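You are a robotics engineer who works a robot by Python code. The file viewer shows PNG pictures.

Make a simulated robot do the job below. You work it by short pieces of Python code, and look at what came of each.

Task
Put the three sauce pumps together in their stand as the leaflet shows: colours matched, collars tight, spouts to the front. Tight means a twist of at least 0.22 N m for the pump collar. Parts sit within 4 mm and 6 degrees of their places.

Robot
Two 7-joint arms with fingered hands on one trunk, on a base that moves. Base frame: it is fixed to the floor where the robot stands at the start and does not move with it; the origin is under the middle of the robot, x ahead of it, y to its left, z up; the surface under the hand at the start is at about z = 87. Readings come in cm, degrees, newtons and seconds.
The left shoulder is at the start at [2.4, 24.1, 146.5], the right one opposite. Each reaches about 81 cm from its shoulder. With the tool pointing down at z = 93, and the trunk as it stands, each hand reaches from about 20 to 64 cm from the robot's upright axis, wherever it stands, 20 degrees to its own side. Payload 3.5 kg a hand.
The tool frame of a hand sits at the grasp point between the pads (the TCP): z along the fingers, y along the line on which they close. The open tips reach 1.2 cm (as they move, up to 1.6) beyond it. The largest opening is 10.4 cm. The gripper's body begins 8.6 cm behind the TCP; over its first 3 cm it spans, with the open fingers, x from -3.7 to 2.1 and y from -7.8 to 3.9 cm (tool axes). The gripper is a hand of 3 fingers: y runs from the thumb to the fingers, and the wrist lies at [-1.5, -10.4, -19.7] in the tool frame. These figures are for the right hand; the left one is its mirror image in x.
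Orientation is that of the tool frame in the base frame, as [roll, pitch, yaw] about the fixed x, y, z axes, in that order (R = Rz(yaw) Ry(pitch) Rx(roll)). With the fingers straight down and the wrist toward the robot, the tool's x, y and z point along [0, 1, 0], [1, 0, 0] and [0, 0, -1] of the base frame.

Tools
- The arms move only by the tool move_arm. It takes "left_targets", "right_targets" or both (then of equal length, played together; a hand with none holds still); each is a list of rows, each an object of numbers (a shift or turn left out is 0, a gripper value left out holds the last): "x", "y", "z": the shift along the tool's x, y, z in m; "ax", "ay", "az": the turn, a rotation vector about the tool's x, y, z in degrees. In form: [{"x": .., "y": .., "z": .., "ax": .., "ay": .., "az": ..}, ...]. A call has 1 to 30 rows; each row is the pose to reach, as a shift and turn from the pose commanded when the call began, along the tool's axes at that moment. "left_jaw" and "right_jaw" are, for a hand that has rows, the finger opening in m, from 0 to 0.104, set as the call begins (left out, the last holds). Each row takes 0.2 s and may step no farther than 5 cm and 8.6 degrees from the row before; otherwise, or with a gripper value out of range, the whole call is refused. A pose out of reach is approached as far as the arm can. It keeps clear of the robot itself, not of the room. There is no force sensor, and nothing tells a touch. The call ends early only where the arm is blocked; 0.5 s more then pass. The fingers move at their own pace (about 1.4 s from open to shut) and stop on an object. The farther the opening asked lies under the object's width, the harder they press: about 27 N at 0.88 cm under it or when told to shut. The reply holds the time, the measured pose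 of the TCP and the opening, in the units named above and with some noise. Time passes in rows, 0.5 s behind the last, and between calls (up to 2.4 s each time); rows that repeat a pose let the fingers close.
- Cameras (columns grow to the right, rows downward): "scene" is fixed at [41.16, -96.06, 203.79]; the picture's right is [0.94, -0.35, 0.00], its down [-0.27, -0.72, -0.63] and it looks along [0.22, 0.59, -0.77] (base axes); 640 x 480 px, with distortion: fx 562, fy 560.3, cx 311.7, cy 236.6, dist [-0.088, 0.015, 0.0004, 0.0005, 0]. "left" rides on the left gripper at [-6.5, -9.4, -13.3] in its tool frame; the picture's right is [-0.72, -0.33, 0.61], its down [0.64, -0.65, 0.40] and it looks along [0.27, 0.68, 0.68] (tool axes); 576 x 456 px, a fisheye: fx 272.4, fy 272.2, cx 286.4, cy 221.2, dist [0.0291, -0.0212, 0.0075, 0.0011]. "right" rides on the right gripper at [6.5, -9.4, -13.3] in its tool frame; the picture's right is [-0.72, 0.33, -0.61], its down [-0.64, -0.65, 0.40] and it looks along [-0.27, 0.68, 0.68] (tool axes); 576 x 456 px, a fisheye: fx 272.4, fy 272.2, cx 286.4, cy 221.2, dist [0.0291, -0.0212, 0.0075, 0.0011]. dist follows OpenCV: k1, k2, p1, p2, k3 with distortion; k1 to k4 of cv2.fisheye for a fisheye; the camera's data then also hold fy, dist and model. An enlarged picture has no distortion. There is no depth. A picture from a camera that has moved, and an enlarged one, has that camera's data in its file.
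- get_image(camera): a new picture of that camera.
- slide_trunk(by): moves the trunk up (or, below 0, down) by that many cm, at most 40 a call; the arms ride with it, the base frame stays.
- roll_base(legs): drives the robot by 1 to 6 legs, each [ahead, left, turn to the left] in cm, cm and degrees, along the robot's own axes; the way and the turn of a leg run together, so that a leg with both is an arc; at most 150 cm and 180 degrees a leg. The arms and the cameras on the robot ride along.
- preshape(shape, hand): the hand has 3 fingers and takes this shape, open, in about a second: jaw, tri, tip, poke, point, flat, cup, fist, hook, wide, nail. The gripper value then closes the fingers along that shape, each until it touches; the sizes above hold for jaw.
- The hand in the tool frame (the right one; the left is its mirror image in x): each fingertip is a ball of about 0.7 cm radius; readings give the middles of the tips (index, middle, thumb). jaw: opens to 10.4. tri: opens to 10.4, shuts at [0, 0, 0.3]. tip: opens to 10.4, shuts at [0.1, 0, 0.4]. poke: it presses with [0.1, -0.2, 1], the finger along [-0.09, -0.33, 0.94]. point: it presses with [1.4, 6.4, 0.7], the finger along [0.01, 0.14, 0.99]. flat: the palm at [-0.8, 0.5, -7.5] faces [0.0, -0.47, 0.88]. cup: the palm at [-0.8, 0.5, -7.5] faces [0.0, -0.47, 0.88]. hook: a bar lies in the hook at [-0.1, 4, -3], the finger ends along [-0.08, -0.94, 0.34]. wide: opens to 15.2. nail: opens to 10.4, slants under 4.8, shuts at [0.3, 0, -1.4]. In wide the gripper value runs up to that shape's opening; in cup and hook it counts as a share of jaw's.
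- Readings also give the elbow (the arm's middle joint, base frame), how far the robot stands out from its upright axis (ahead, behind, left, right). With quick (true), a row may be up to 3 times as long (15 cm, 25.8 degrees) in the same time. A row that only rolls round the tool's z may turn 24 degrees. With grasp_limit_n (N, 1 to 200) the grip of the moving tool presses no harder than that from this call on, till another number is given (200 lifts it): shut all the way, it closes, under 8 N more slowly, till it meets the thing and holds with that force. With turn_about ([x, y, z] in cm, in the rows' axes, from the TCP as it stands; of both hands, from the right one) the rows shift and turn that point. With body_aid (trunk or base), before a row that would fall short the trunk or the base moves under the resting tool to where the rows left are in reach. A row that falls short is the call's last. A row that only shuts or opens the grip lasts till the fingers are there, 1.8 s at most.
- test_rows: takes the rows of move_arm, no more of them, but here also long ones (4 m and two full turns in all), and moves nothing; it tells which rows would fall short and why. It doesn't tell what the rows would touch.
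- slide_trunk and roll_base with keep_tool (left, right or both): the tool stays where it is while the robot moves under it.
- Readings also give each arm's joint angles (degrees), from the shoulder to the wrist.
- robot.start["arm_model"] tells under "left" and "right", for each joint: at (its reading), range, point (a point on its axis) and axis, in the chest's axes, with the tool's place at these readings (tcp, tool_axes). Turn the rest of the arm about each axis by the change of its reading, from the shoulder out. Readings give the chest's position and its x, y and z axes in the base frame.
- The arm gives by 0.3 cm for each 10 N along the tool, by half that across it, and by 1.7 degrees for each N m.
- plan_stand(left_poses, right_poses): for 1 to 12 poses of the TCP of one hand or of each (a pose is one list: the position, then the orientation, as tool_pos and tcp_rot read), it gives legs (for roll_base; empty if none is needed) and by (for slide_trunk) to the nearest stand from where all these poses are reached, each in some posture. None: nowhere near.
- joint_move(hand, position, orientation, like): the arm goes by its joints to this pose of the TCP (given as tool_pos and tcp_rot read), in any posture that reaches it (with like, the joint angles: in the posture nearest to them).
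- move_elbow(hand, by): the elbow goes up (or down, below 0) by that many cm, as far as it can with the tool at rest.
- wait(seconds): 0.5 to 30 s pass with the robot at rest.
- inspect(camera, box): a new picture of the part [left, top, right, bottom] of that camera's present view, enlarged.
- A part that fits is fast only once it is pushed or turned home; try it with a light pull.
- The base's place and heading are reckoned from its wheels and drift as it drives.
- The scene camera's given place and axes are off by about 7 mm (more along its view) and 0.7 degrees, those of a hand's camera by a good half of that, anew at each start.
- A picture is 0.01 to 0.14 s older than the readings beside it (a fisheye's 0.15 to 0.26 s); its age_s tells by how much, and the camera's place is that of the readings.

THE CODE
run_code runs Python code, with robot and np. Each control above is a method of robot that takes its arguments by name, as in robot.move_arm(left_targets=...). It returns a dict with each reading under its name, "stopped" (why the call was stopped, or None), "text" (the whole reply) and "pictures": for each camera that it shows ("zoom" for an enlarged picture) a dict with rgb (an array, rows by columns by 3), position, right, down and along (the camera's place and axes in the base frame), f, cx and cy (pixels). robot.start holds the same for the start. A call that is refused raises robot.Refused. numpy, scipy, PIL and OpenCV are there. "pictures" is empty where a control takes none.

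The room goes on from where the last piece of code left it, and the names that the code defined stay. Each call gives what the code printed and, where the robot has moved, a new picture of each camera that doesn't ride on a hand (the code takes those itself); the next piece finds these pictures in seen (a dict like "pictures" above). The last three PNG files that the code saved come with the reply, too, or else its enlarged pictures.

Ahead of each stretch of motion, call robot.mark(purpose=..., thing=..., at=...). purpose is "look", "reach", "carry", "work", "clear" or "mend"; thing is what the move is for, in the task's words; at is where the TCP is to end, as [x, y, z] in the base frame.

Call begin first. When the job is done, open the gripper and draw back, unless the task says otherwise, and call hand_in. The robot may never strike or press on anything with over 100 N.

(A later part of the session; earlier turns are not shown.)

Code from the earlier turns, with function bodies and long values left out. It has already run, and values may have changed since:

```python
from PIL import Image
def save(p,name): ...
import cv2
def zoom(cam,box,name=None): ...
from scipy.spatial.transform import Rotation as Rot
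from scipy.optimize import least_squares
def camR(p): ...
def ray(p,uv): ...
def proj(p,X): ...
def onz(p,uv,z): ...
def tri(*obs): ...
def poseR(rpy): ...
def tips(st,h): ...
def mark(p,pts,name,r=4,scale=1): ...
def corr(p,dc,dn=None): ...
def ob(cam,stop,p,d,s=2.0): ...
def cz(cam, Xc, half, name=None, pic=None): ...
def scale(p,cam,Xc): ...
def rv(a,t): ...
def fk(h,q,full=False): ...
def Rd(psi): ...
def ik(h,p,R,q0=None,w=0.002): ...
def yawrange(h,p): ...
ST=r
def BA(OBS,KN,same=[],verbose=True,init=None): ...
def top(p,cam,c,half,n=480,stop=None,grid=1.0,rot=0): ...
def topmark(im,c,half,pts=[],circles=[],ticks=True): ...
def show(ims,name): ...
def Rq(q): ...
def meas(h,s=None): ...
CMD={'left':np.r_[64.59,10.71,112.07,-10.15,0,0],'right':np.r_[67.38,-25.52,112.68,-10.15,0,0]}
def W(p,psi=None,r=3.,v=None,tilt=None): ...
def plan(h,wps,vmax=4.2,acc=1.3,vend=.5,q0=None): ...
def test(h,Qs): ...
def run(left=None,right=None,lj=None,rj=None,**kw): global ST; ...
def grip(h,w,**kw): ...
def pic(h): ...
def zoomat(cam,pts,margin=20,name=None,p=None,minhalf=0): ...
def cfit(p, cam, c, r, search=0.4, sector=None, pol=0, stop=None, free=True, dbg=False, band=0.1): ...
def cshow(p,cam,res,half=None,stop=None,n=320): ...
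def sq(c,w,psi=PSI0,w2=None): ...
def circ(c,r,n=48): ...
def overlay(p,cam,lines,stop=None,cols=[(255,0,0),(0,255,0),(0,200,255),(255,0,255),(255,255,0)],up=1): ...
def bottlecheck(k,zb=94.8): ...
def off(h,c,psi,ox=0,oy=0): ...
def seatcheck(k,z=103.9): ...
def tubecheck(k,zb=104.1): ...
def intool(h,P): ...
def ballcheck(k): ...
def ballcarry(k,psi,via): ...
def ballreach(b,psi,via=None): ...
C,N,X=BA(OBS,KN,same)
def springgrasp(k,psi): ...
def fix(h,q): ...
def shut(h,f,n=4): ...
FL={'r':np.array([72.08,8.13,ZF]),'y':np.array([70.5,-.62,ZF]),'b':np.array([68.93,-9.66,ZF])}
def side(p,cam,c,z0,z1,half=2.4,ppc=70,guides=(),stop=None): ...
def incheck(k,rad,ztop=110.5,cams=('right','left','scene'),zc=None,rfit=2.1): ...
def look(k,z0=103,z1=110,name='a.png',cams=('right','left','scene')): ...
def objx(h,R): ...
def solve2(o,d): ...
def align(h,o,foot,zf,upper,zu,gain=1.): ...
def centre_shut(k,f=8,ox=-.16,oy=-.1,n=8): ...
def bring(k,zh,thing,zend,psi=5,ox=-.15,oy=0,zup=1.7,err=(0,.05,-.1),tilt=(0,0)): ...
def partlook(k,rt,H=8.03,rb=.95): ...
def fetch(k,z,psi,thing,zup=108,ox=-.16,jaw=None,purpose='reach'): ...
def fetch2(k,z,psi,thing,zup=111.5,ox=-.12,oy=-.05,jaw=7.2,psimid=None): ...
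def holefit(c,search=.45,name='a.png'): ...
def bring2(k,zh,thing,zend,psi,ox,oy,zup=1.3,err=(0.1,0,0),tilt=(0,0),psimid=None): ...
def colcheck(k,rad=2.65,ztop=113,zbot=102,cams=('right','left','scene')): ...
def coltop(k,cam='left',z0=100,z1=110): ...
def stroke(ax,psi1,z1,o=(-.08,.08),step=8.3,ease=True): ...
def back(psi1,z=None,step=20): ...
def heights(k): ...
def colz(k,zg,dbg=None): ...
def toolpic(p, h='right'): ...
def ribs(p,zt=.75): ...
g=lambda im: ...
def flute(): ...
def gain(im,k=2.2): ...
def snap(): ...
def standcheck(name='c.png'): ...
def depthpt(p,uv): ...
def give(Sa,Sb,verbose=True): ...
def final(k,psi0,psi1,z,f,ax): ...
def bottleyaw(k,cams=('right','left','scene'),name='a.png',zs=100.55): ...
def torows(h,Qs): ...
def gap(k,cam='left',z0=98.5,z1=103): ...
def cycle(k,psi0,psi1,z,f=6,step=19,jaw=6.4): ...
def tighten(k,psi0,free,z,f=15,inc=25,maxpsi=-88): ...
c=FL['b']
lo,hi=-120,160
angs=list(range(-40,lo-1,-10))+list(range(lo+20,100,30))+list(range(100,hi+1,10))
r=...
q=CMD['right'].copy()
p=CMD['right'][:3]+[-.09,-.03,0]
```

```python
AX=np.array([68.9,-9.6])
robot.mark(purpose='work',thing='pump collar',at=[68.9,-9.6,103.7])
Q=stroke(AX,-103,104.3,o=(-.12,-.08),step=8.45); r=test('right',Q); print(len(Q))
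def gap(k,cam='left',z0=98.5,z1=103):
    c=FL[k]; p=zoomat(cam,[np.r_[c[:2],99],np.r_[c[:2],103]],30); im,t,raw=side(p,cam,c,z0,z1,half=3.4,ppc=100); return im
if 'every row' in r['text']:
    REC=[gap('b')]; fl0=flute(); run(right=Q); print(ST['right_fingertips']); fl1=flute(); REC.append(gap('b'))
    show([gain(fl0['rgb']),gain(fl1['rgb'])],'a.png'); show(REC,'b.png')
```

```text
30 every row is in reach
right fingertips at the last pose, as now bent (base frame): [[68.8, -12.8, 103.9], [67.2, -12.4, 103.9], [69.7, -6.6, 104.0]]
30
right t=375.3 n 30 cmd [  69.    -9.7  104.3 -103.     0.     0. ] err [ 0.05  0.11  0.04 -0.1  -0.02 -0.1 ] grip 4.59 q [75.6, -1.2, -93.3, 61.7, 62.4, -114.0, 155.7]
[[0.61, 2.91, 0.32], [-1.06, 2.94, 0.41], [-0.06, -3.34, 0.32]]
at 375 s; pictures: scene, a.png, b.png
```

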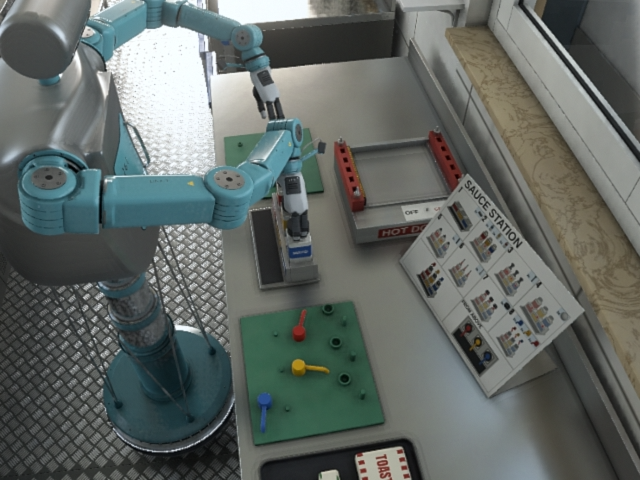

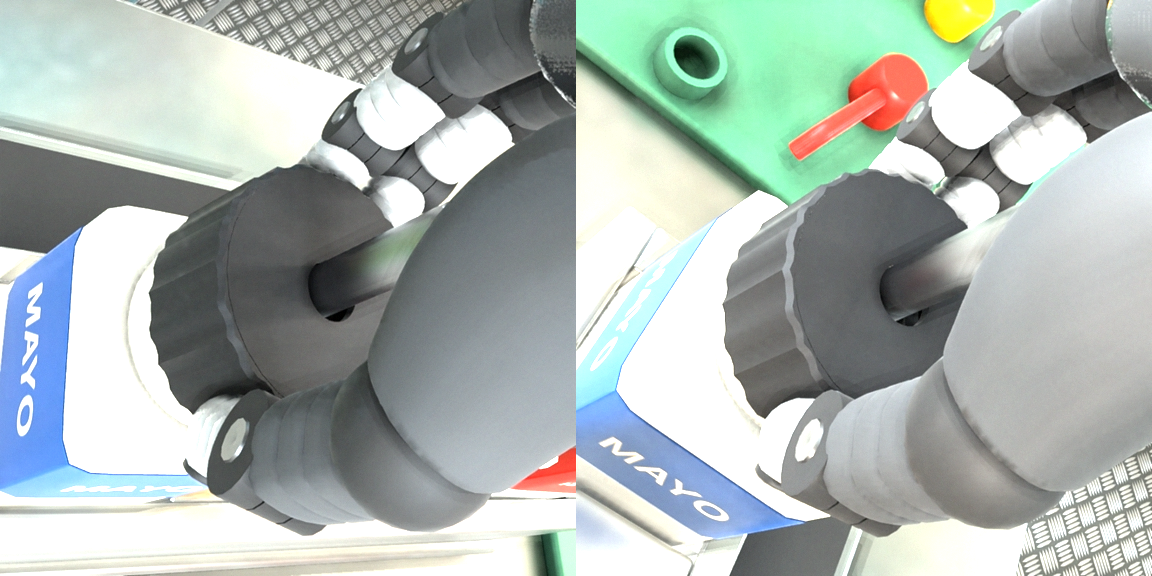

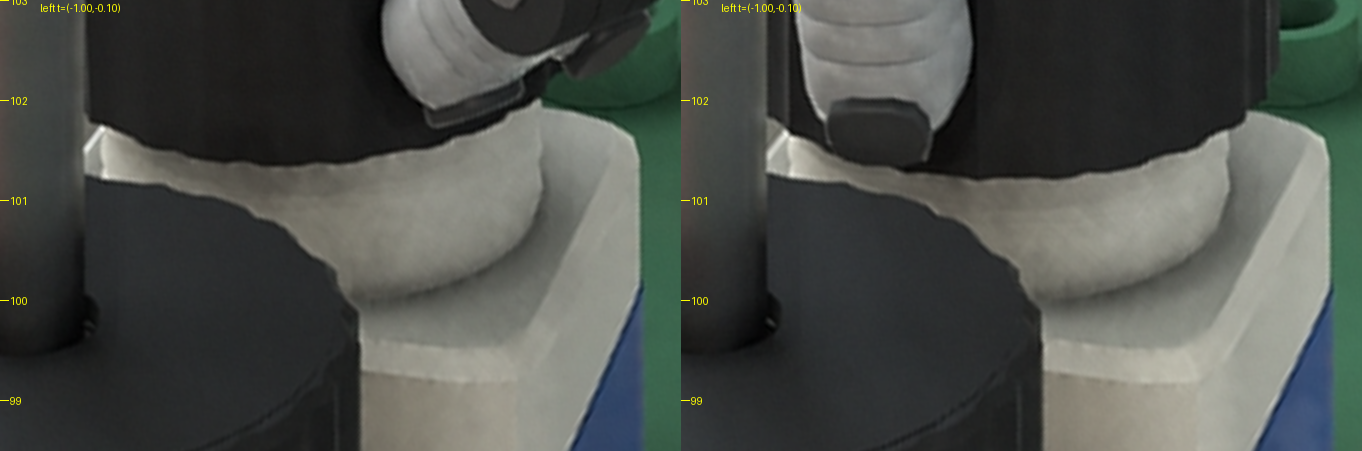

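```python
for z in (104.15,103.95,103.8):
    if not cycle('b',140,-102,z): break
Image.fromarray(np.vstack([np.hstack(REC[1:3]),np.hstack((REC+[REC[-1]]*3)[3:5])])).save('b.png')
```

```text
right t=376.4 n 1 cmd [  69.    -9.7  104.3 -103.     0.     0. ] err [ 0.07  0.06 -0.04 -0.1  -0.02 -0.1 ] grip 6.33 q [75.5, -1.3, -93.4, 61.7, 62.3, -113.9, 155.6]
right t=380.6 n 13 cmd [ 69.   -9.7 104.3 140.    0.    0. ] err [-0.15 -0.04 -0.03  0.1   0.42  0.04] grip 6.36 q [80.8, 3.9, -102.0, 35.0, 126.4, -92.9, -122.6]
right t=382.0 n 5 cmd [ 68.9   -9.6  104.15 140.     0.     0.  ] err [ 0.05 -0.03 -0.09 -0.1   0.15 -0.13] grip 4.79 q [80.7, 3.9, -102.1, 35.5, 126.3, -92.5, -122.0]
right t=385.8 n 14 cmd [  68.9    -9.6   104.15 -102.      0.      0.  ] err [-0.3  -0.01  0.   -0.3   0.26  0.25] grip 4.58 q [76.1, -1.1, -94.4, 62.3, 63.6, -113.3, 155.6]
[[0.68, 2.95, 0.35], [-1.08, 3.02, 0.42], [0.04, -3.32, 0.28]]
right t=387.0 n 1 cmd [  68.9    -9.6   104.15 -102.      0.      0.  ] err [-0.28 -0.03  0.04 -0.2   0.22  0.06] grip 6.56 q [76.1, -1.1, -94.6, 62.4, 63.4, -113.3, 155.5]
right t=390.7 n 12 cmd [ 68.9   -9.6  104.15 140.     0.     0.  ] err [-0.32 -0.01 -0.02  0.    0.4   0.32] grip 6.62 q [77.8, 3.9, -93.2, 34.6, 117.9, -95.2, -121.1]
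right t=392.2 n 5 cmd [ 68.9   -9.6  103.95 140.     0.     0.  ] err [ 0.02 -0.02  0.03 -0.1  -0.08  0.06] grip 4.84 q [77.7, 3.4, -93.4, 33.8, 117.6, -95.1, -121.3]
right t=395.6 n 14 cmd [  68.9    -9.6   103.95 -102.      0.      0.  ] err [ 0.02  0.    0.04  0.1   0.1  -0.02] grip 4.55 q [74.0, -1.0, -91.2, 62.4, 59.4, -114.8, 154.4]
[[0.56, 2.91, 0.4], [-1.1, 2.91, 0.36], [-0.02, -3.26, 0.3]]
right t=396.9 n 1 cmd [  68.9    -9.6   103.95 -102.      0.      0.  ] err [-0.05 -0.12  0.04  0.1   0.1  -0.02] grip 6.48 q [74.1, -0.9, -91.3, 62.6, 59.3, -114.9, 154.3]
right t=400.4 n 12 cmd [ 68.9   -9.6  103.95 140.     0.     0.  ] err [-0.04  0.06 -0.05  0.1   0.4   0.32] grip 6.49 q [78.3, 3.4, -94.9, 33.7, 119.5, -95.2, -121.8]
right t=401.7 n 5 cmd [ 68.9  -9.6 103.8 140.    0.    0. ] err [ 0.03 -0.12  0.02  0.   -0.15  0.13] grip 4.74 q [78.2, 3.3, -95.1, 33.7, 119.2, -94.9, -121.7]
right t=405.4 n 14 cmd [  68.9   -9.6  103.8 -102.     0.     0. ] err [ 0.    0.08  0.01 -0.2   0.26  0.25] grip 4.69 q [74.4, -1.1, -92.0, 62.1, 60.4, -114.4, 154.7]
[[0.64, 3.0, 0.41], [-1.11, 3.01, 0.4], [-0.04, -3.32, 0.33]]
at 405 s; pictures: scene, b.png
```

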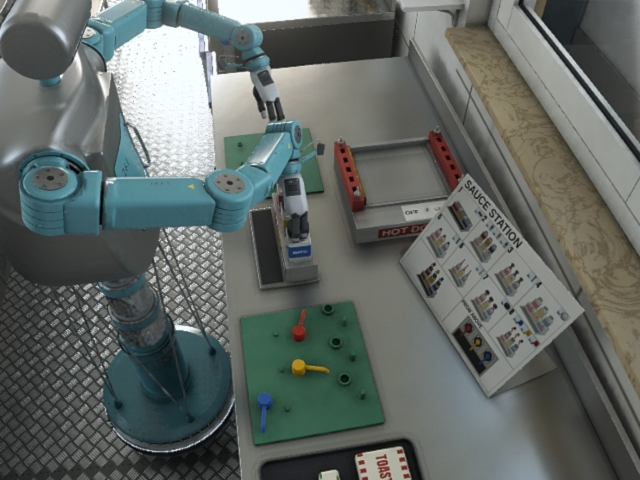

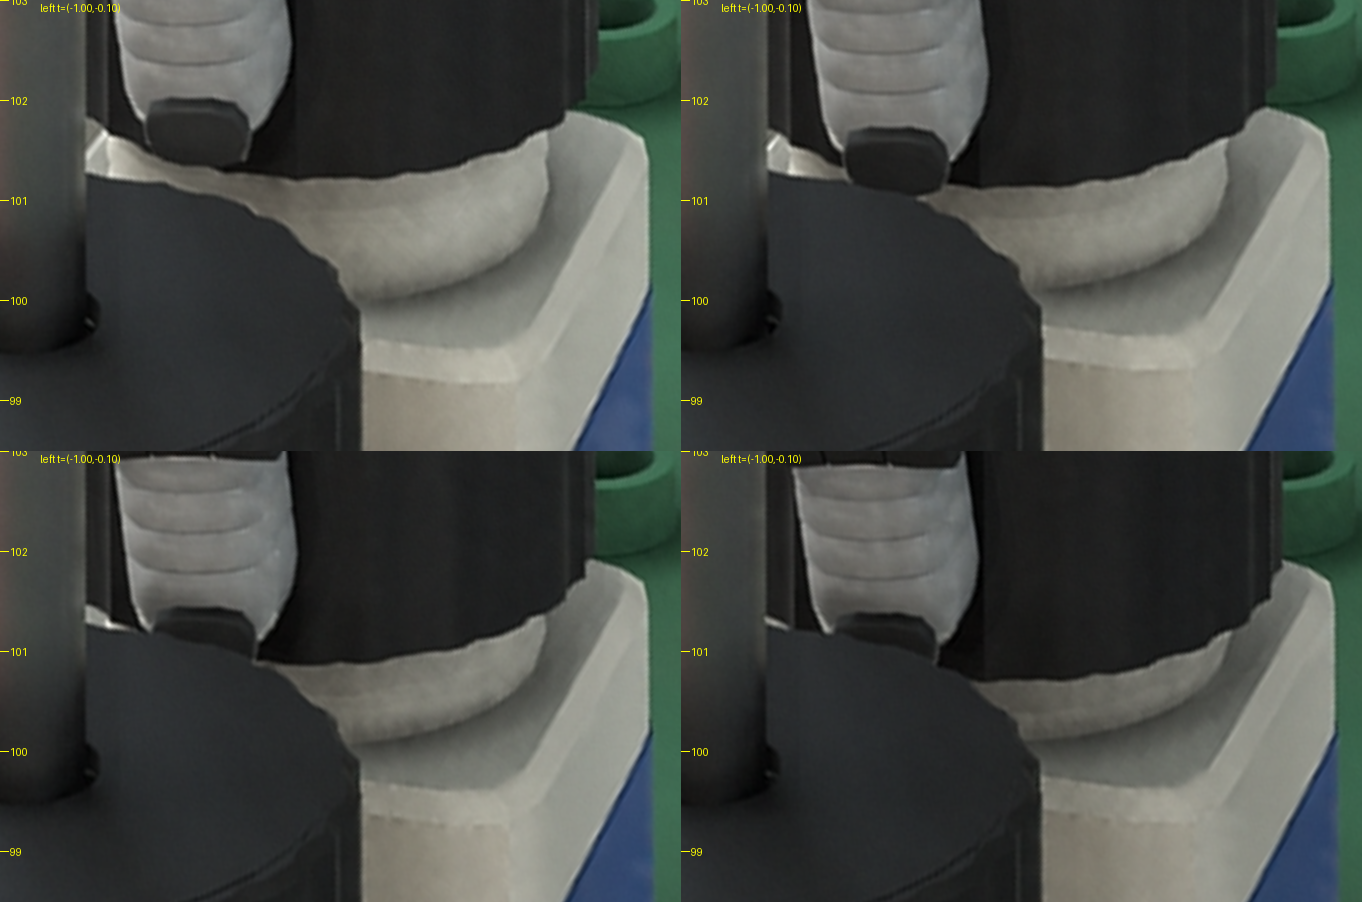

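```python
grip('right',6.4); run(right=back(140,step=22))
q=CMD['right'].copy(); q[:2]=AX; q[2]=103.62
run(right=np.array([q]*5),rj=0,grasp_limit_n=15); print(ST['right_fingertips'])
def state():
    ft=np.array(ST['right_fingertips']); e=meas('right')-CMD['right']; e[3]=(e[3]+180)%360-180; print('   thumb',ft[2],'fingers',ft[0,:2],ft[1,:2]); return ft[2,0],e
run(right=back(5,step=14)); tx,e=state()
while tx>-.3 and e[3]<.65 and np.hypot(*e[:2])<.4 and CMD['right'][3]>-88 and not ST['stopped']:
    q=CMD['right'].copy(); Q=np.array([q-[0,0,0,7,0,0],q-[0,0,0,14,0,0]]); run(right=Q); tx,e=state()
Sa=snap(); g1=gap('b'); fb=flute()
show([REC[-1],g1],'b.png'); show([gain(fb['rgb']),Sa['full']['rgb']],'a.png')
```

```text
right t=406.5 n 1 cmd [  68.9   -9.6  103.8 -102.     0.     0. ] err [ 0.01 -0.21  0.1  -0.1   0.12  0.08] grip 6.37 q [74.5, -1.1, -92.0, 62.2, 60.3, -114.5, 154.6]
right t=410.1 n 12 cmd [ 68.9  -9.6 103.8 140.    0.    0. ] err [-0.13  0.04 -0.01  0.1   0.19  0.23] grip 6.37 q [77.8, 3.3, -94.6, 33.4, 118.8, -94.9, -122.0]
right t=411.5 n 5 cmd [ 68.9   -9.6  103.62 140.     0.     0.  ] err [-0.06 -0.07 -0.12  0.1  -0.08  0.06] grip 4.58 q [77.7, 3.1, -94.8, 33.2, 118.6, -94.7, -121.9]
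[[0.56, 2.87, 0.43], [-1.2, 2.95, 0.44], [0.04, -3.16, 0.25]]
right t=414.2 n 11 cmd [ 68.9   -9.6  103.62   5.     0.     0.  ] err [ 0.05  0.08 -0.16  0.1   0.01 -0.1 ] grip 4.34 q [79.0, 31.3, -102.7, 106.6, 35.9, -62.2, 77.8]
   thumb [-0.07 -3.18  0.29] fingers [0.69 2.83] [-1.19  2.91]
right t=414.9 n 2 cmd [ 68.9   -9.6  103.62  -9.     0.     0.  ] err [ 0.01  0.07 -0.15  0.3   0.2  -0.03] grip 4.33 q [76.6, 27.9, -100.0, 106.3, 34.0, -74.0, 89.7]
   thumb [-0.29 -3.24  0.29] fingers [0.69 2.78] [-1.19  2.91]
right t=415.7 n 2 cmd [ 68.9   -9.6  103.62 -23.     0.     0.  ] err [ 0.06  0.13 -0.17  0.7   0.22  0.02] grip 4.25 q [75.2, 23.4, -98.5, 103.6, 34.4, -84.4, 100.7]
   thumb [-0.29 -3.24  0.29] fingers [0.69 2.78] [-1.19  2.91]
at 416 s; pictures: scene, b.png, a.png
```

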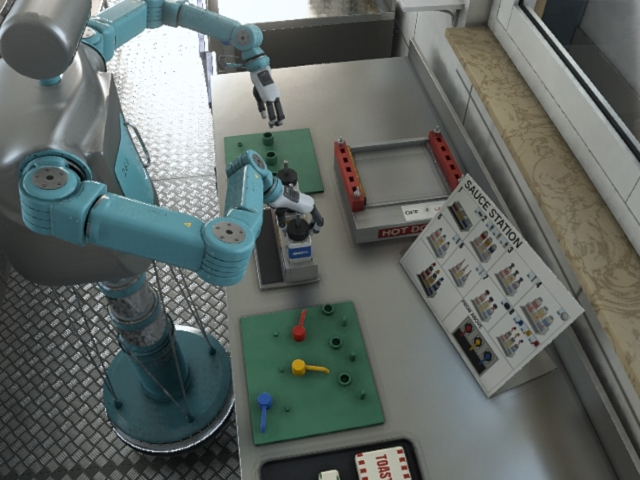

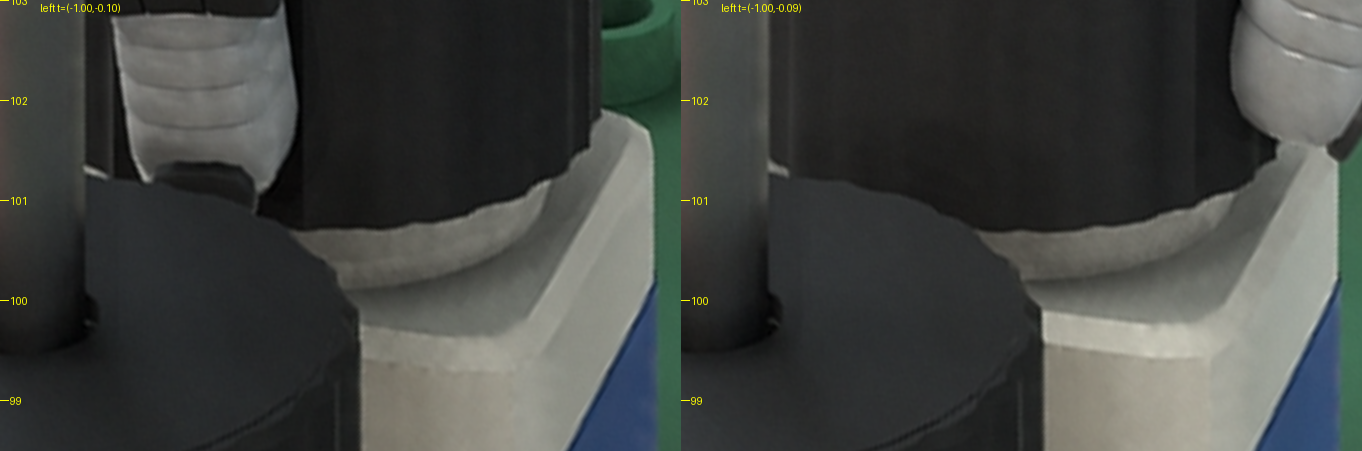

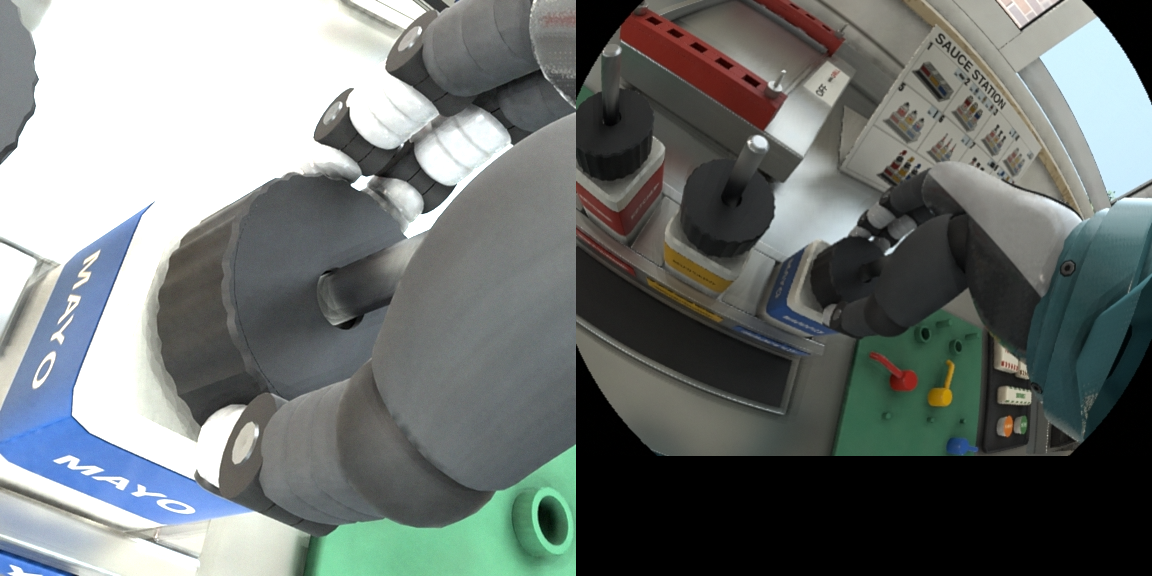

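```python
q=CMD['right'].copy(); run(right=np.array([q-[0,0,0,4.5,0,0],q-[0,0,0,9,0,0]])); state()
Sa=snap(); g2=gap('b'); fb=flute()
robot.mark(purpose='clear',thing='pump collar',at=[68.9,-9.6,112])
grip('right',6.5); Sb=snap(); gv=give(Sa,Sb); g3=gap('b')
Image.fromarray(np.vstack([g1[100:380],g2[100:380],g3[100:380]])).save('b.png'); bottleyaw('b',name='c.png'); standcheck('a.png')
```

```text
right t=416.5 n 2 cmd [ 68.9   -9.6  103.62 -32.     0.     0.  ] err [ 0.1   0.15 -0.15  0.8   0.14  0.03] grip 4.31 q [73.8, 20.4, -96.7, 100.9, 35.2, -90.9, 106.8]
   thumb [-0.21 -3.25  0.3 ] fingers [0.75 2.75] [-1.08  3.03]
right t=417.7 n 1 cmd [ 68.9   -9.6  103.62 -32.     0.     0.  ] err [ 0.14 -0.07  0.11 -0.2   0.02  0.22] grip 6.62 q [73.8, 20.2, -96.5, 100.6, 35.4, -91.6, 107.2]
give: shift [0.22 0.21 0.14] turn [-0.28  0.15  0.2 ] n 23 rms 0.0815  => torque 0.11 Nm
at 418 s; pictures: scene, b.png, c.png, a.png
```

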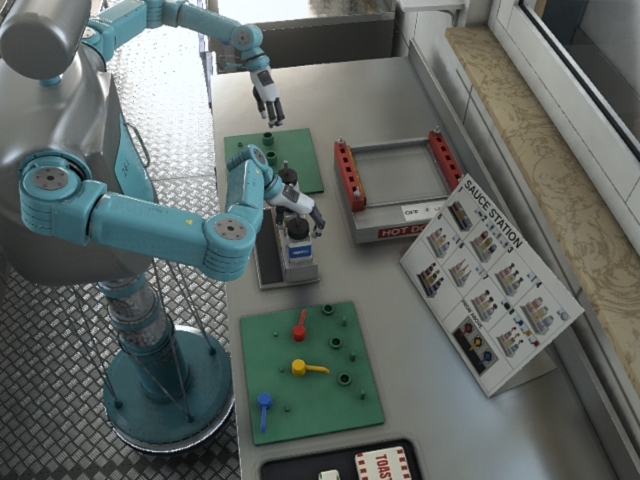

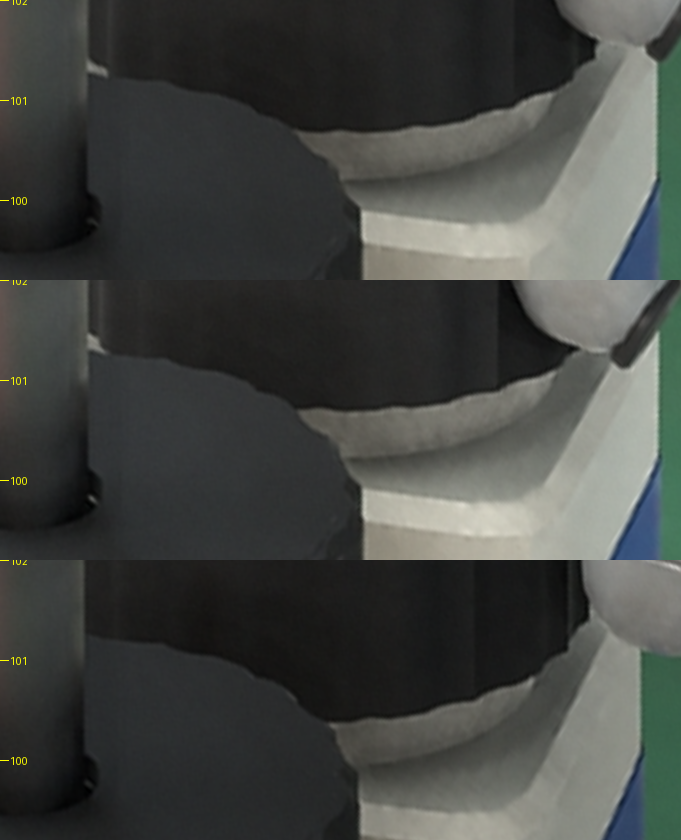

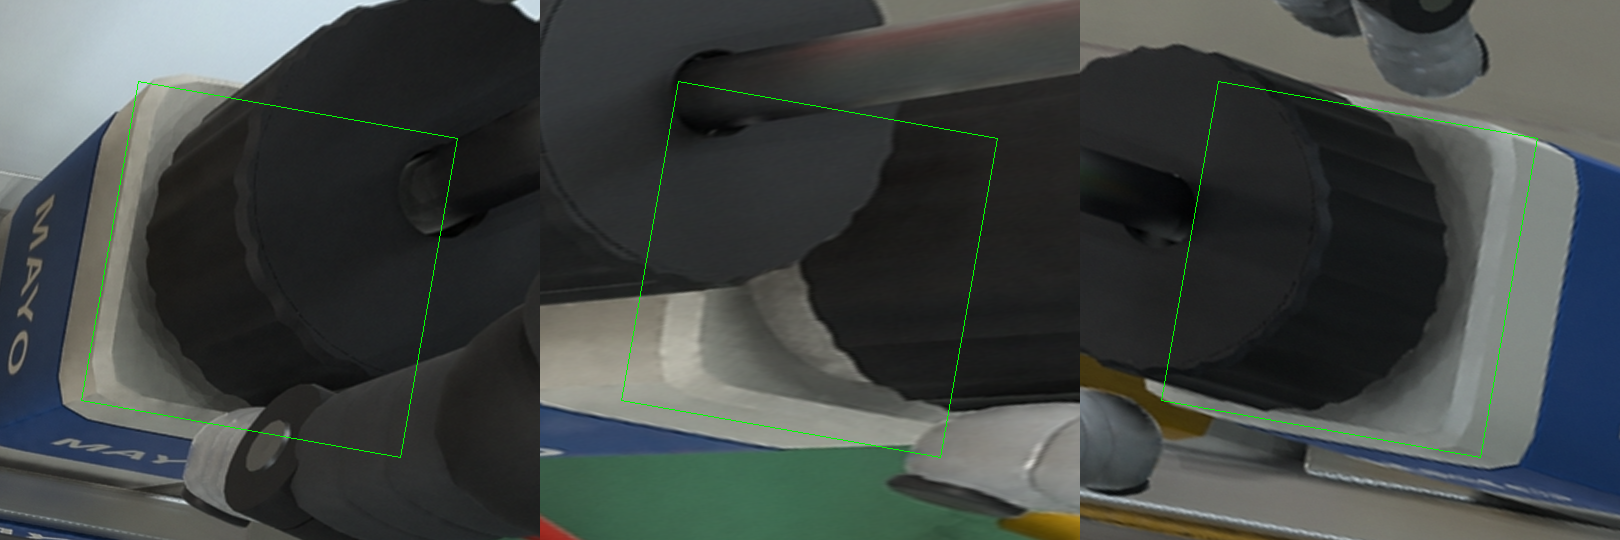

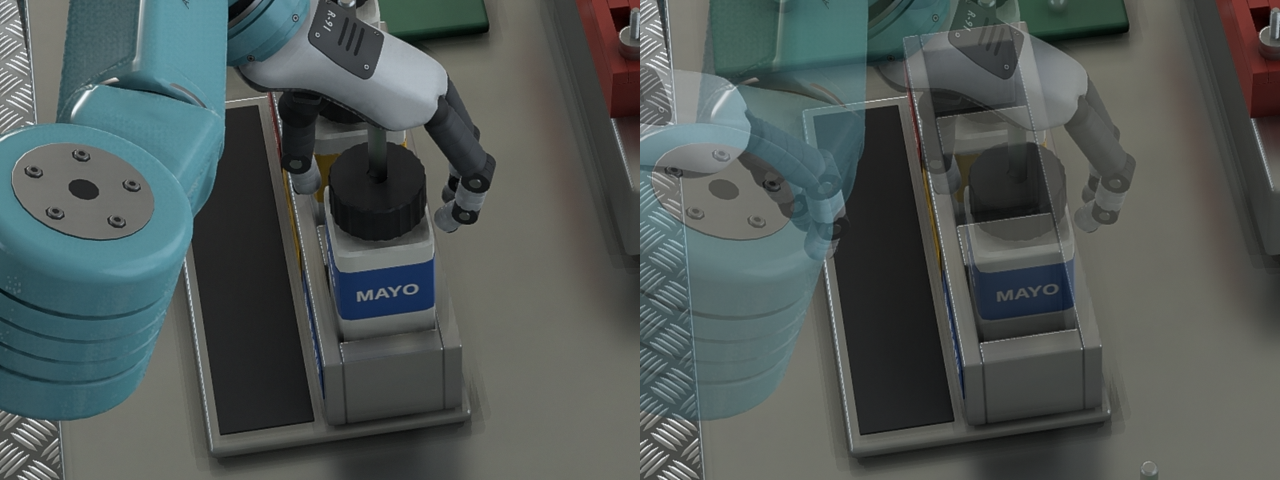

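```python
def give2(Sa,Sb):
    Pw=[];D=[]; ref=Sb['z'][0]; sift=cv2.SIFT_create()
    for a,b in zip(Sa['z'],Sb['z']):
        ga=cv2.cvtColor(np.asarray(a['rgb']).astype(np.uint8),cv2.COLOR_RGB2GRAY); gb=cv2.cvtColor(np.asarray(b['rgb']).astype(np.uint8),cv2.COLOR_RGB2GRAY)
        ka,da=sift.detectAndCompute(ga,None); kb,db=sift.detectAndCompute(gb,None)
        if da is None or db is None: continue
        aa=dict(a); aa.update({k:b[k] for k in('position','right','down','along')})
        for m1,m2 in cv2.BFMatcher().knnMatch(db,da,k=2):
            u=np.array(kb[m1.queryIdx].pt); v=np.array(ka[m1.trainIdx].pt)
            if m1.distance<.7*m2.distance and np.linalg.norm(u-v)<60: Pw.append(depthpt(b,u)); D.append(ray(aa,v)[1])
    Pw=np.array(Pw);D=np.array(D); m=meas('right',Sb['st']); o=np.array(ref['position'])
    def res(x):
        Rr=Rot.from_rotvec(np.radians(x[3:])).as_matrix(); o2=m[:3]+x[:3]+Rr@(o-m[:3]); v=(Pw-o2)@Rr; v/=np.linalg.norm(v,axis=1)[:,None]
        return np.degrees(v-D).ravel()
    s=least_squares(res,np.zeros(6),loss='soft_l1',f_scale=.1); s=least_squares(res,s.x,loss='cauchy',f_scale=.03)
    print('give: shift',s.x[:3],'turn',s.x[3:],'n',len(Pw),'rms',np.median(np.abs(s.fun)).round(4),' => torque %.2f Nm'%(s.x[5]/1.7))
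give2(Sa,Sb)
sH=zoomat('scene',[X['hr']+[4,7,0],X['hb']+[-3,-7,-2],X['hy']+[7,-3,0]],8)
c=np.array([57,-36,89.65]); show([topmark(top(sH,'scene',c,15,900),c,15,[X[k] for k in('hr','hy','hb')])],'a.png')
ims=[]
for k in('hr','hy','hb'):
    z=zoomat('right',[X[k]],36); ims.append(z['rgb'])
show(ims,'b.png')
```

```text
give: shift [0.01 0.27 0.09] turn [0.1  0.11 3.02] n 688 rms 0.0178  => torque 1.78 Nm
at 418 s; pictures: a.png, b.png
```

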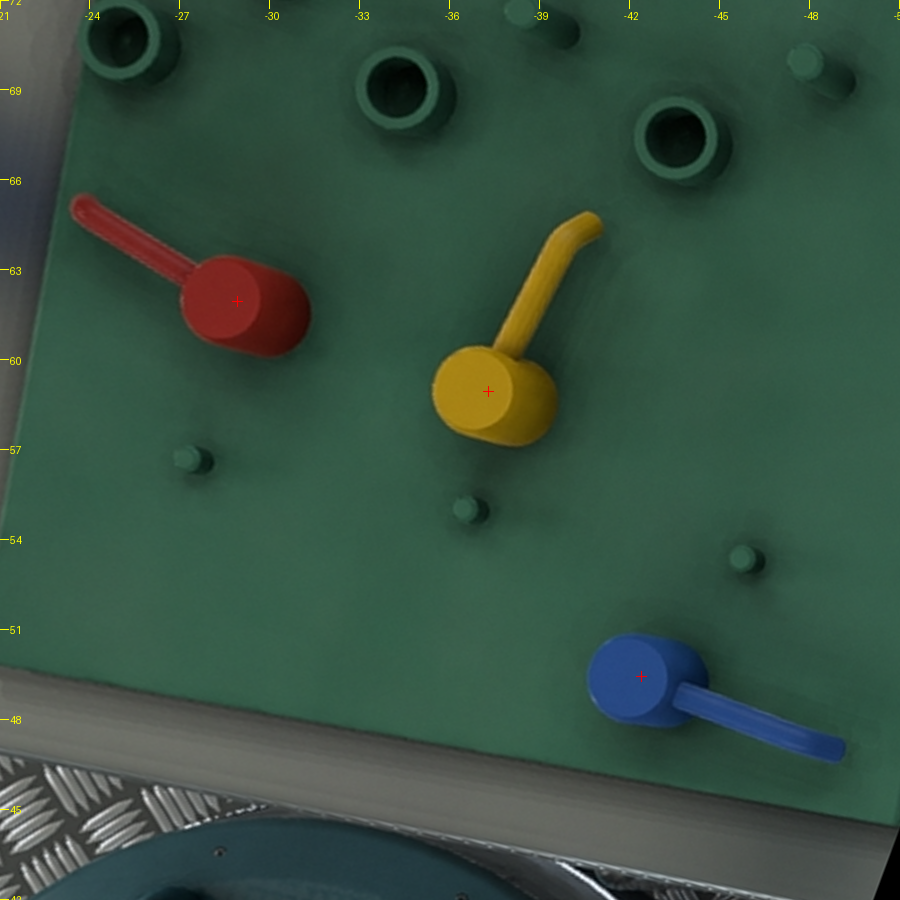

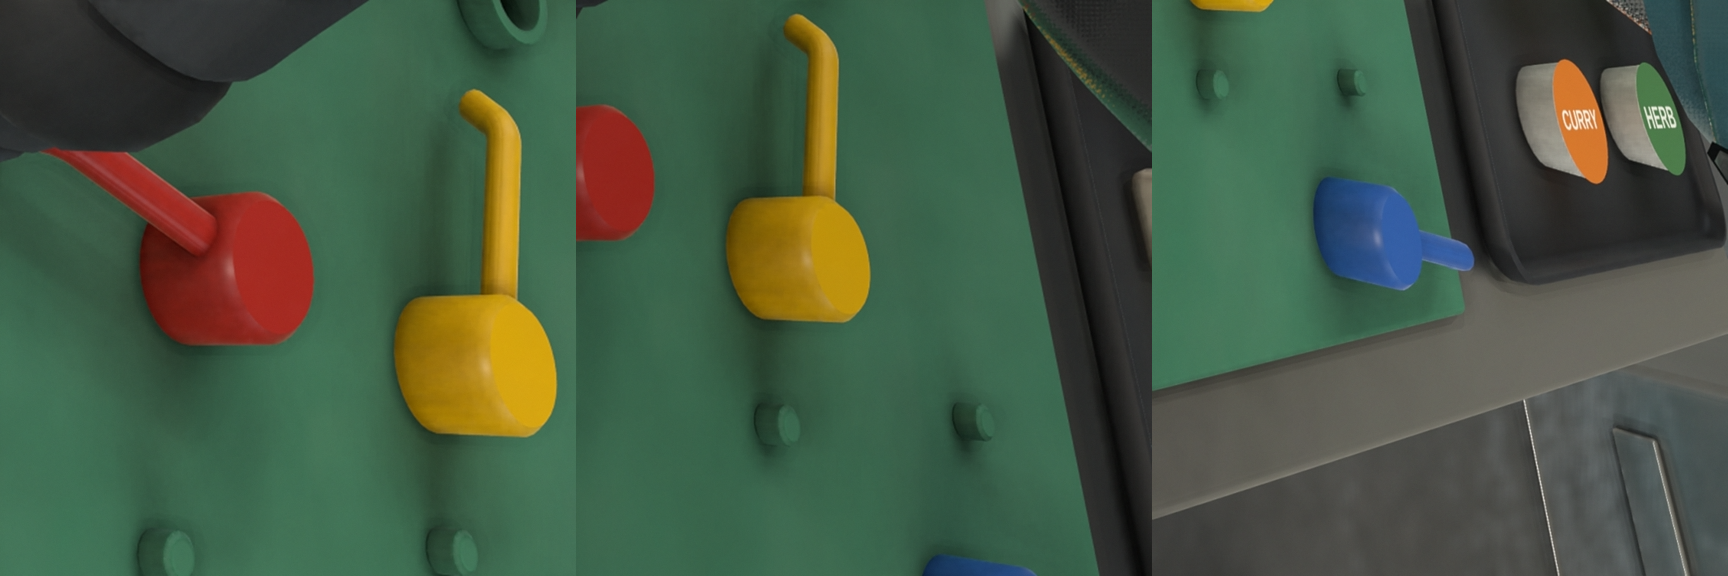

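```python
robot.mark(purpose='work',thing='pump collar',at=[68.9,-9.6,103.6])
q=CMD['right'].copy()
run(right=np.array([q]*5),rj=0,grasp_limit_n=17); state()
run(right=np.array([q-[0,0,0,a,0,0] for a in (3,9,15,19,20,20)])); state()
Sa=snap(); g2=gap('b')
robot.mark(purpose='clear',thing='pump collar',at=[68.9,-9.6,112])
grip('right',6.5); Sb=snap(); give2(Sa,Sb); g4=gap('b')
Image.fromarray(np.vstack([g3[100:380],g2[100:380],g4[100:380]])).save('b.png'); bottleyaw('b',name='c.png')
```

```text
right t=419.9 n 5 cmd [ 68.9   -9.6  103.62 -32.     0.     0.  ] err [ 0.15 -0.05  0.11 -0.1  -0.12  0.19] grip 4.22 q [73.8, 20.2, -96.5, 100.6, 35.4, -91.6, 107.2]
   thumb [-0.04 -3.29  0.25] fingers [0.66 2.87] [-1.1  2.6]
right t=421.9 n 6 cmd [ 68.9   -9.6  103.62 -52.     0.     0.  ] err [-0.13 -0.18 -0.12  0.9   0.    0.  ] grip 4.11 q [71.4, 14.2, -93.1, 93.2, 38.1, -102.6, 120.0]
   thumb [-0.63 -3.26  0.17] fingers [0.67 2.68] [-1.14  2.71]
right t=424.2 n 1 cmd [ 68.9   -9.6  103.62 -52.     0.     0.  ] err [-0.1  -0.13 -0.12 -0.2   0.22  0.04] grip 6.44 q [71.3, 13.8, -92.8, 92.6, 38.3, -103.1, 120.6]
give: shift [ 0.1  -0.07 -0.07] turn [-0.14  0.02  0.98] n 975 rms 0.0177  => torque 0.58 Nm
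at 424 s; pictures: scene, b.png, c.png
```

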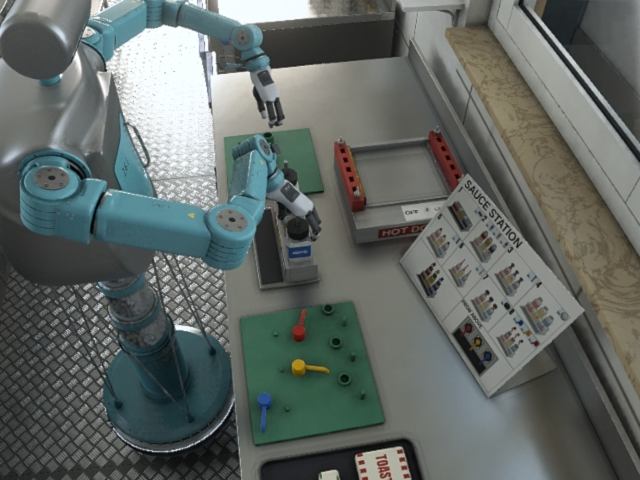

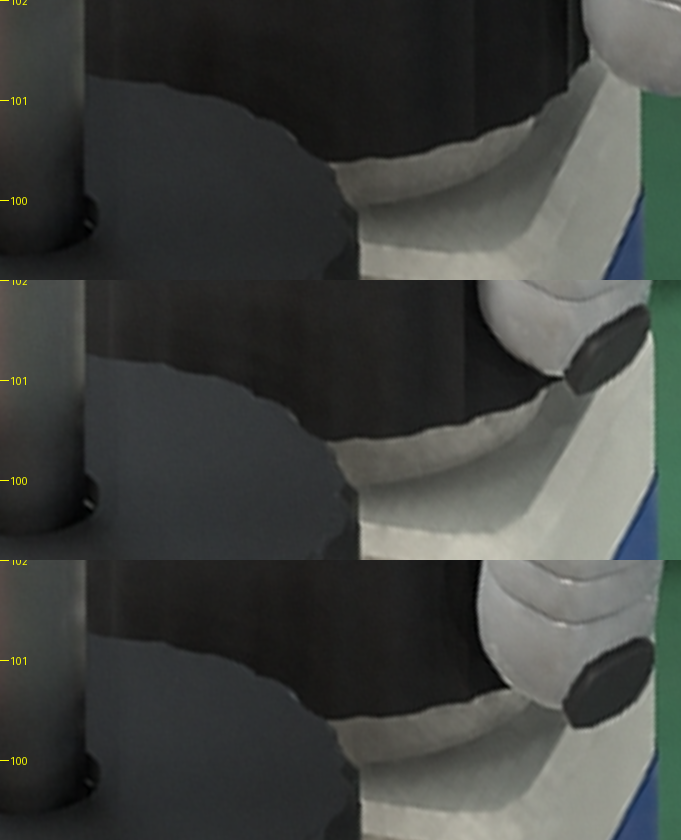

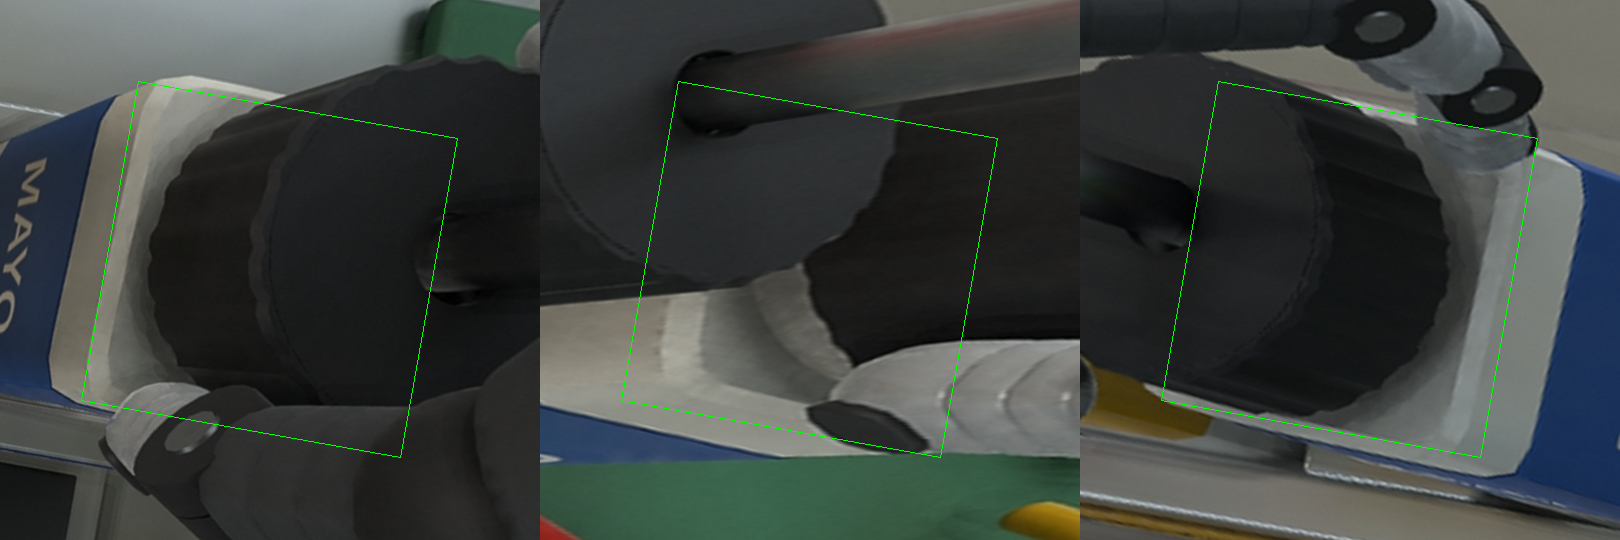

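```python
import inspect as _i
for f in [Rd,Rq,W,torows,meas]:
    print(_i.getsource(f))
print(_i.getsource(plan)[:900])
p=pic('scene'); save(p,'s.png')
z=zoomat('scene',[X['hr'],X['hy'],X['hb']],45,'a.png')
z2=zoomat('scene',[np.r_[FL['r'][:2],112],np.r_[FL['b'][:2],100]],25,'b.png')
print(list(X.keys()))
```

```text
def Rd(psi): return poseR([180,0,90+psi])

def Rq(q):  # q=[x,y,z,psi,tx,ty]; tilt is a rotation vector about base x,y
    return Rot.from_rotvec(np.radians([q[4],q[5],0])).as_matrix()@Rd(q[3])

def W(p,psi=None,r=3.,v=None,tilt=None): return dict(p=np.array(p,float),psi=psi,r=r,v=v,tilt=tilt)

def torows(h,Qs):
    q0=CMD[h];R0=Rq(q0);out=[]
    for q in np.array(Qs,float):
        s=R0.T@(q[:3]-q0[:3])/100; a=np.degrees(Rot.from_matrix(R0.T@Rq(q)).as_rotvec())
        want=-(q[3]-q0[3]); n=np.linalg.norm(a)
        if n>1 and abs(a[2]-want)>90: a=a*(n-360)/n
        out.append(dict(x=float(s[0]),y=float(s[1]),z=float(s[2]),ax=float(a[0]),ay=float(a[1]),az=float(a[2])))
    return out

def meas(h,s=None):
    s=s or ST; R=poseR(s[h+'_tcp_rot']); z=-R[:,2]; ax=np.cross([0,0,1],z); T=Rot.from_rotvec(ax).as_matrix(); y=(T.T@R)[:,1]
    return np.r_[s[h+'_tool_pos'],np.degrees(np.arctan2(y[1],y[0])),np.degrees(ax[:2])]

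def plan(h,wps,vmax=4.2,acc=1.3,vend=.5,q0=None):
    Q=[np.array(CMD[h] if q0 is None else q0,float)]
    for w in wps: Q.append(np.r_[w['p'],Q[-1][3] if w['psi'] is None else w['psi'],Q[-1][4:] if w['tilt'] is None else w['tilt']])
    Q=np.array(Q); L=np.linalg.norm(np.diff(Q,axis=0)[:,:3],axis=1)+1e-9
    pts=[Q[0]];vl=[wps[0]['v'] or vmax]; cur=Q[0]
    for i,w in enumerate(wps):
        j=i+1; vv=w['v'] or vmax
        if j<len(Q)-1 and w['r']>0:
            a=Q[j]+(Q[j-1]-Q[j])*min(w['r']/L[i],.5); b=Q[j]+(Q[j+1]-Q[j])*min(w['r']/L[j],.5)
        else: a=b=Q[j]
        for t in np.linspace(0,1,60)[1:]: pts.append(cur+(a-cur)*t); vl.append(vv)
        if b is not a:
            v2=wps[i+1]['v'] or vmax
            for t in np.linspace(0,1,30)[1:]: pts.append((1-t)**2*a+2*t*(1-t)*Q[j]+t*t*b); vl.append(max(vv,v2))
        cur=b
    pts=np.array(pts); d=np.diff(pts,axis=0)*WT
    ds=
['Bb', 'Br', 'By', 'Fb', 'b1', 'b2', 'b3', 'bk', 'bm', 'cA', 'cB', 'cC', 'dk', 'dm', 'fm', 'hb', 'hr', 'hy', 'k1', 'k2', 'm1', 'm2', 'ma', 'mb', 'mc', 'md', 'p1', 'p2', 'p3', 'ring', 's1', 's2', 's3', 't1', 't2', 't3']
at 424 s; pictures: s.png, a.png, b.png
```

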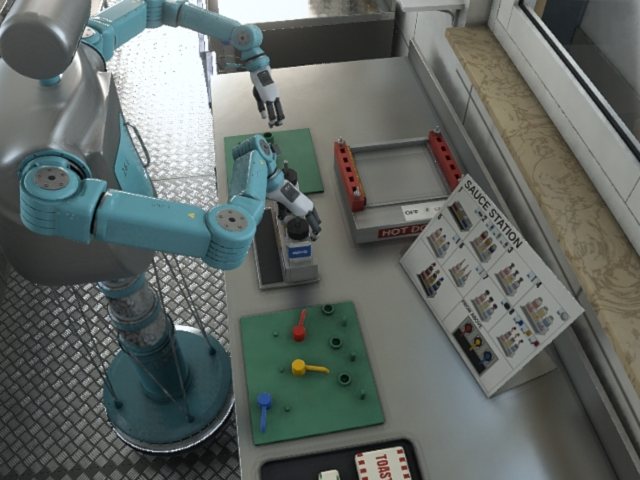

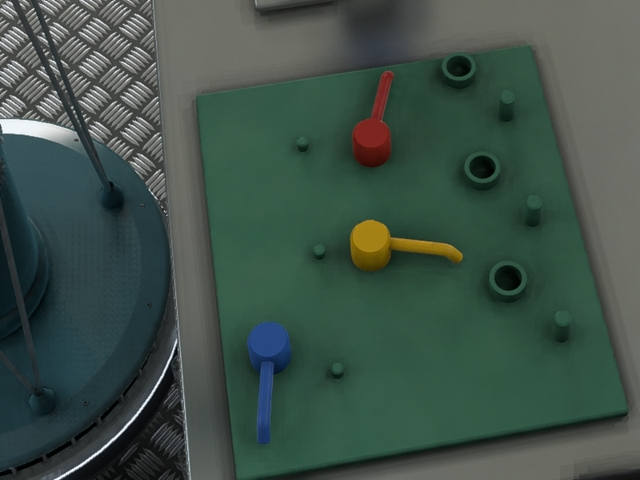

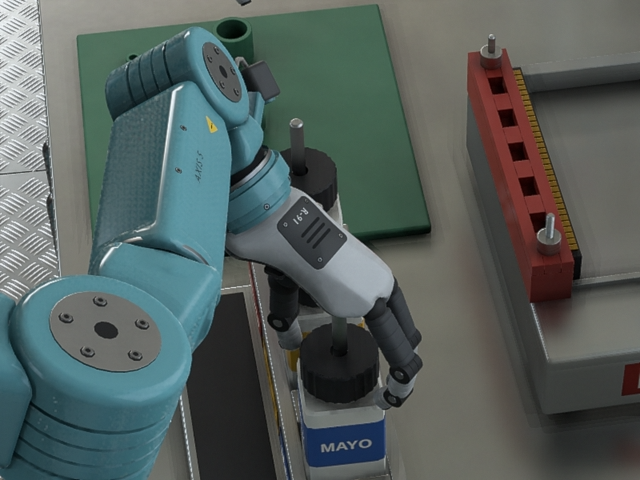

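```python
z=zoom('scene',[440,280,550,390],'a.png')
z=zoom('scene',[490,270,590,360],'b.png')
pl_=zoomat('left',[np.r_[FL['r'][:2],112],np.r_[FL['r'][:2],102],np.r_[FL['b'][:2],112],np.r_[FL['b'][:2],102]],25,'c.png')
```

```text
at 424 s; pictures: a.png, b.png, c.png
```

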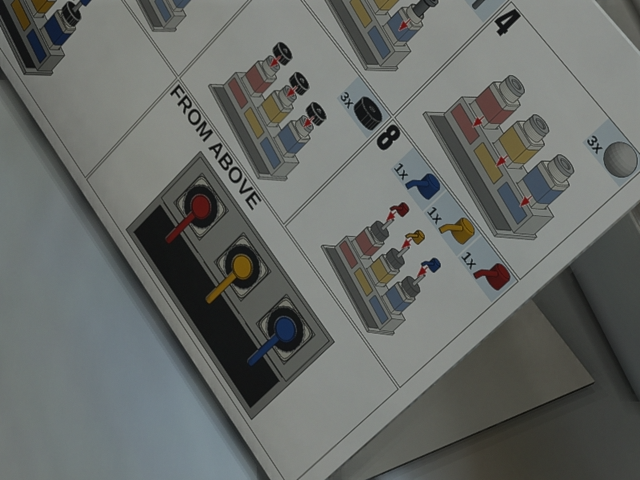

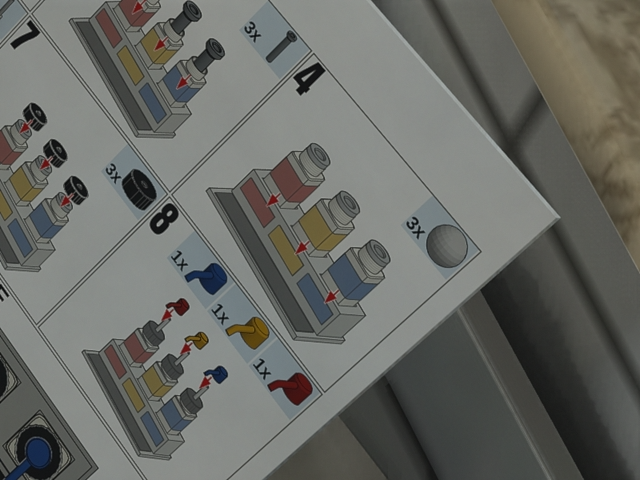

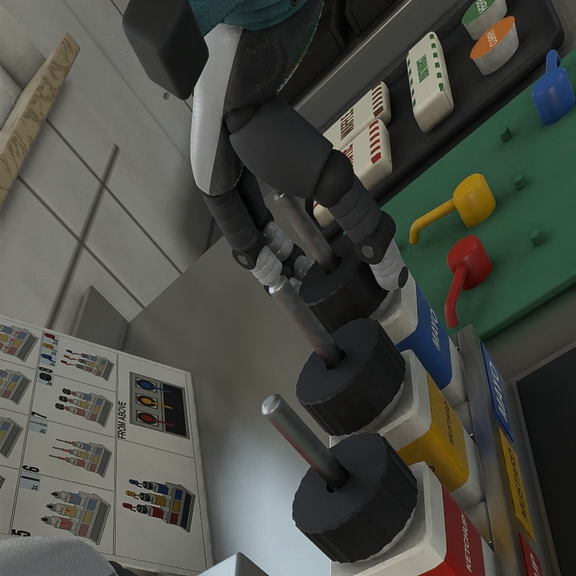

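```python
ok=fetch2('hr',89.6,-32,'red head',zup=112,ox=-.15,oy=-.05,jaw=6.5)
if ok:
    p=zoomat('right',[X['hr'],X['hr']+[7*np.cos(np.radians(58)),7*np.sin(np.radians(58)),-1]],70,'a.png')
    f=cfit(p,'right',X['hr'],1.4,search=.5); print(f)
    show([cshow(p,'right',f,3,n=480),top(p,'right',X['hr']+[1.5,2.5,-.75],6)],'b.png')
```

```text
14 every row is in reach
right fingertips at the last pose, as now bent (base frame): [[65.6, -30.4, 89.2], [64.8, -31.9, 89.2], [58.5, -26.7, 89.3]]
right t=427.4 n 14 cmd [ 62.05 -28.82  89.6  -32.     0.     0.  ] err [-0.11 -0.19 -0.08 -0.1  -0.05 -0.08] grip 6.41 q [64.9, 47.0, -112.8, 99.8, 15.8, -61.4, 112.9]
in tool [ 0.07 -0.05 -0.9 ]
(array([ 61.67, -28.65,  90.42]), np.float64(1.4502732070635278), 0.02300922778931158, array([409.32, 355.78]))
at 427 s; pictures: scene, a.png, b.png
```

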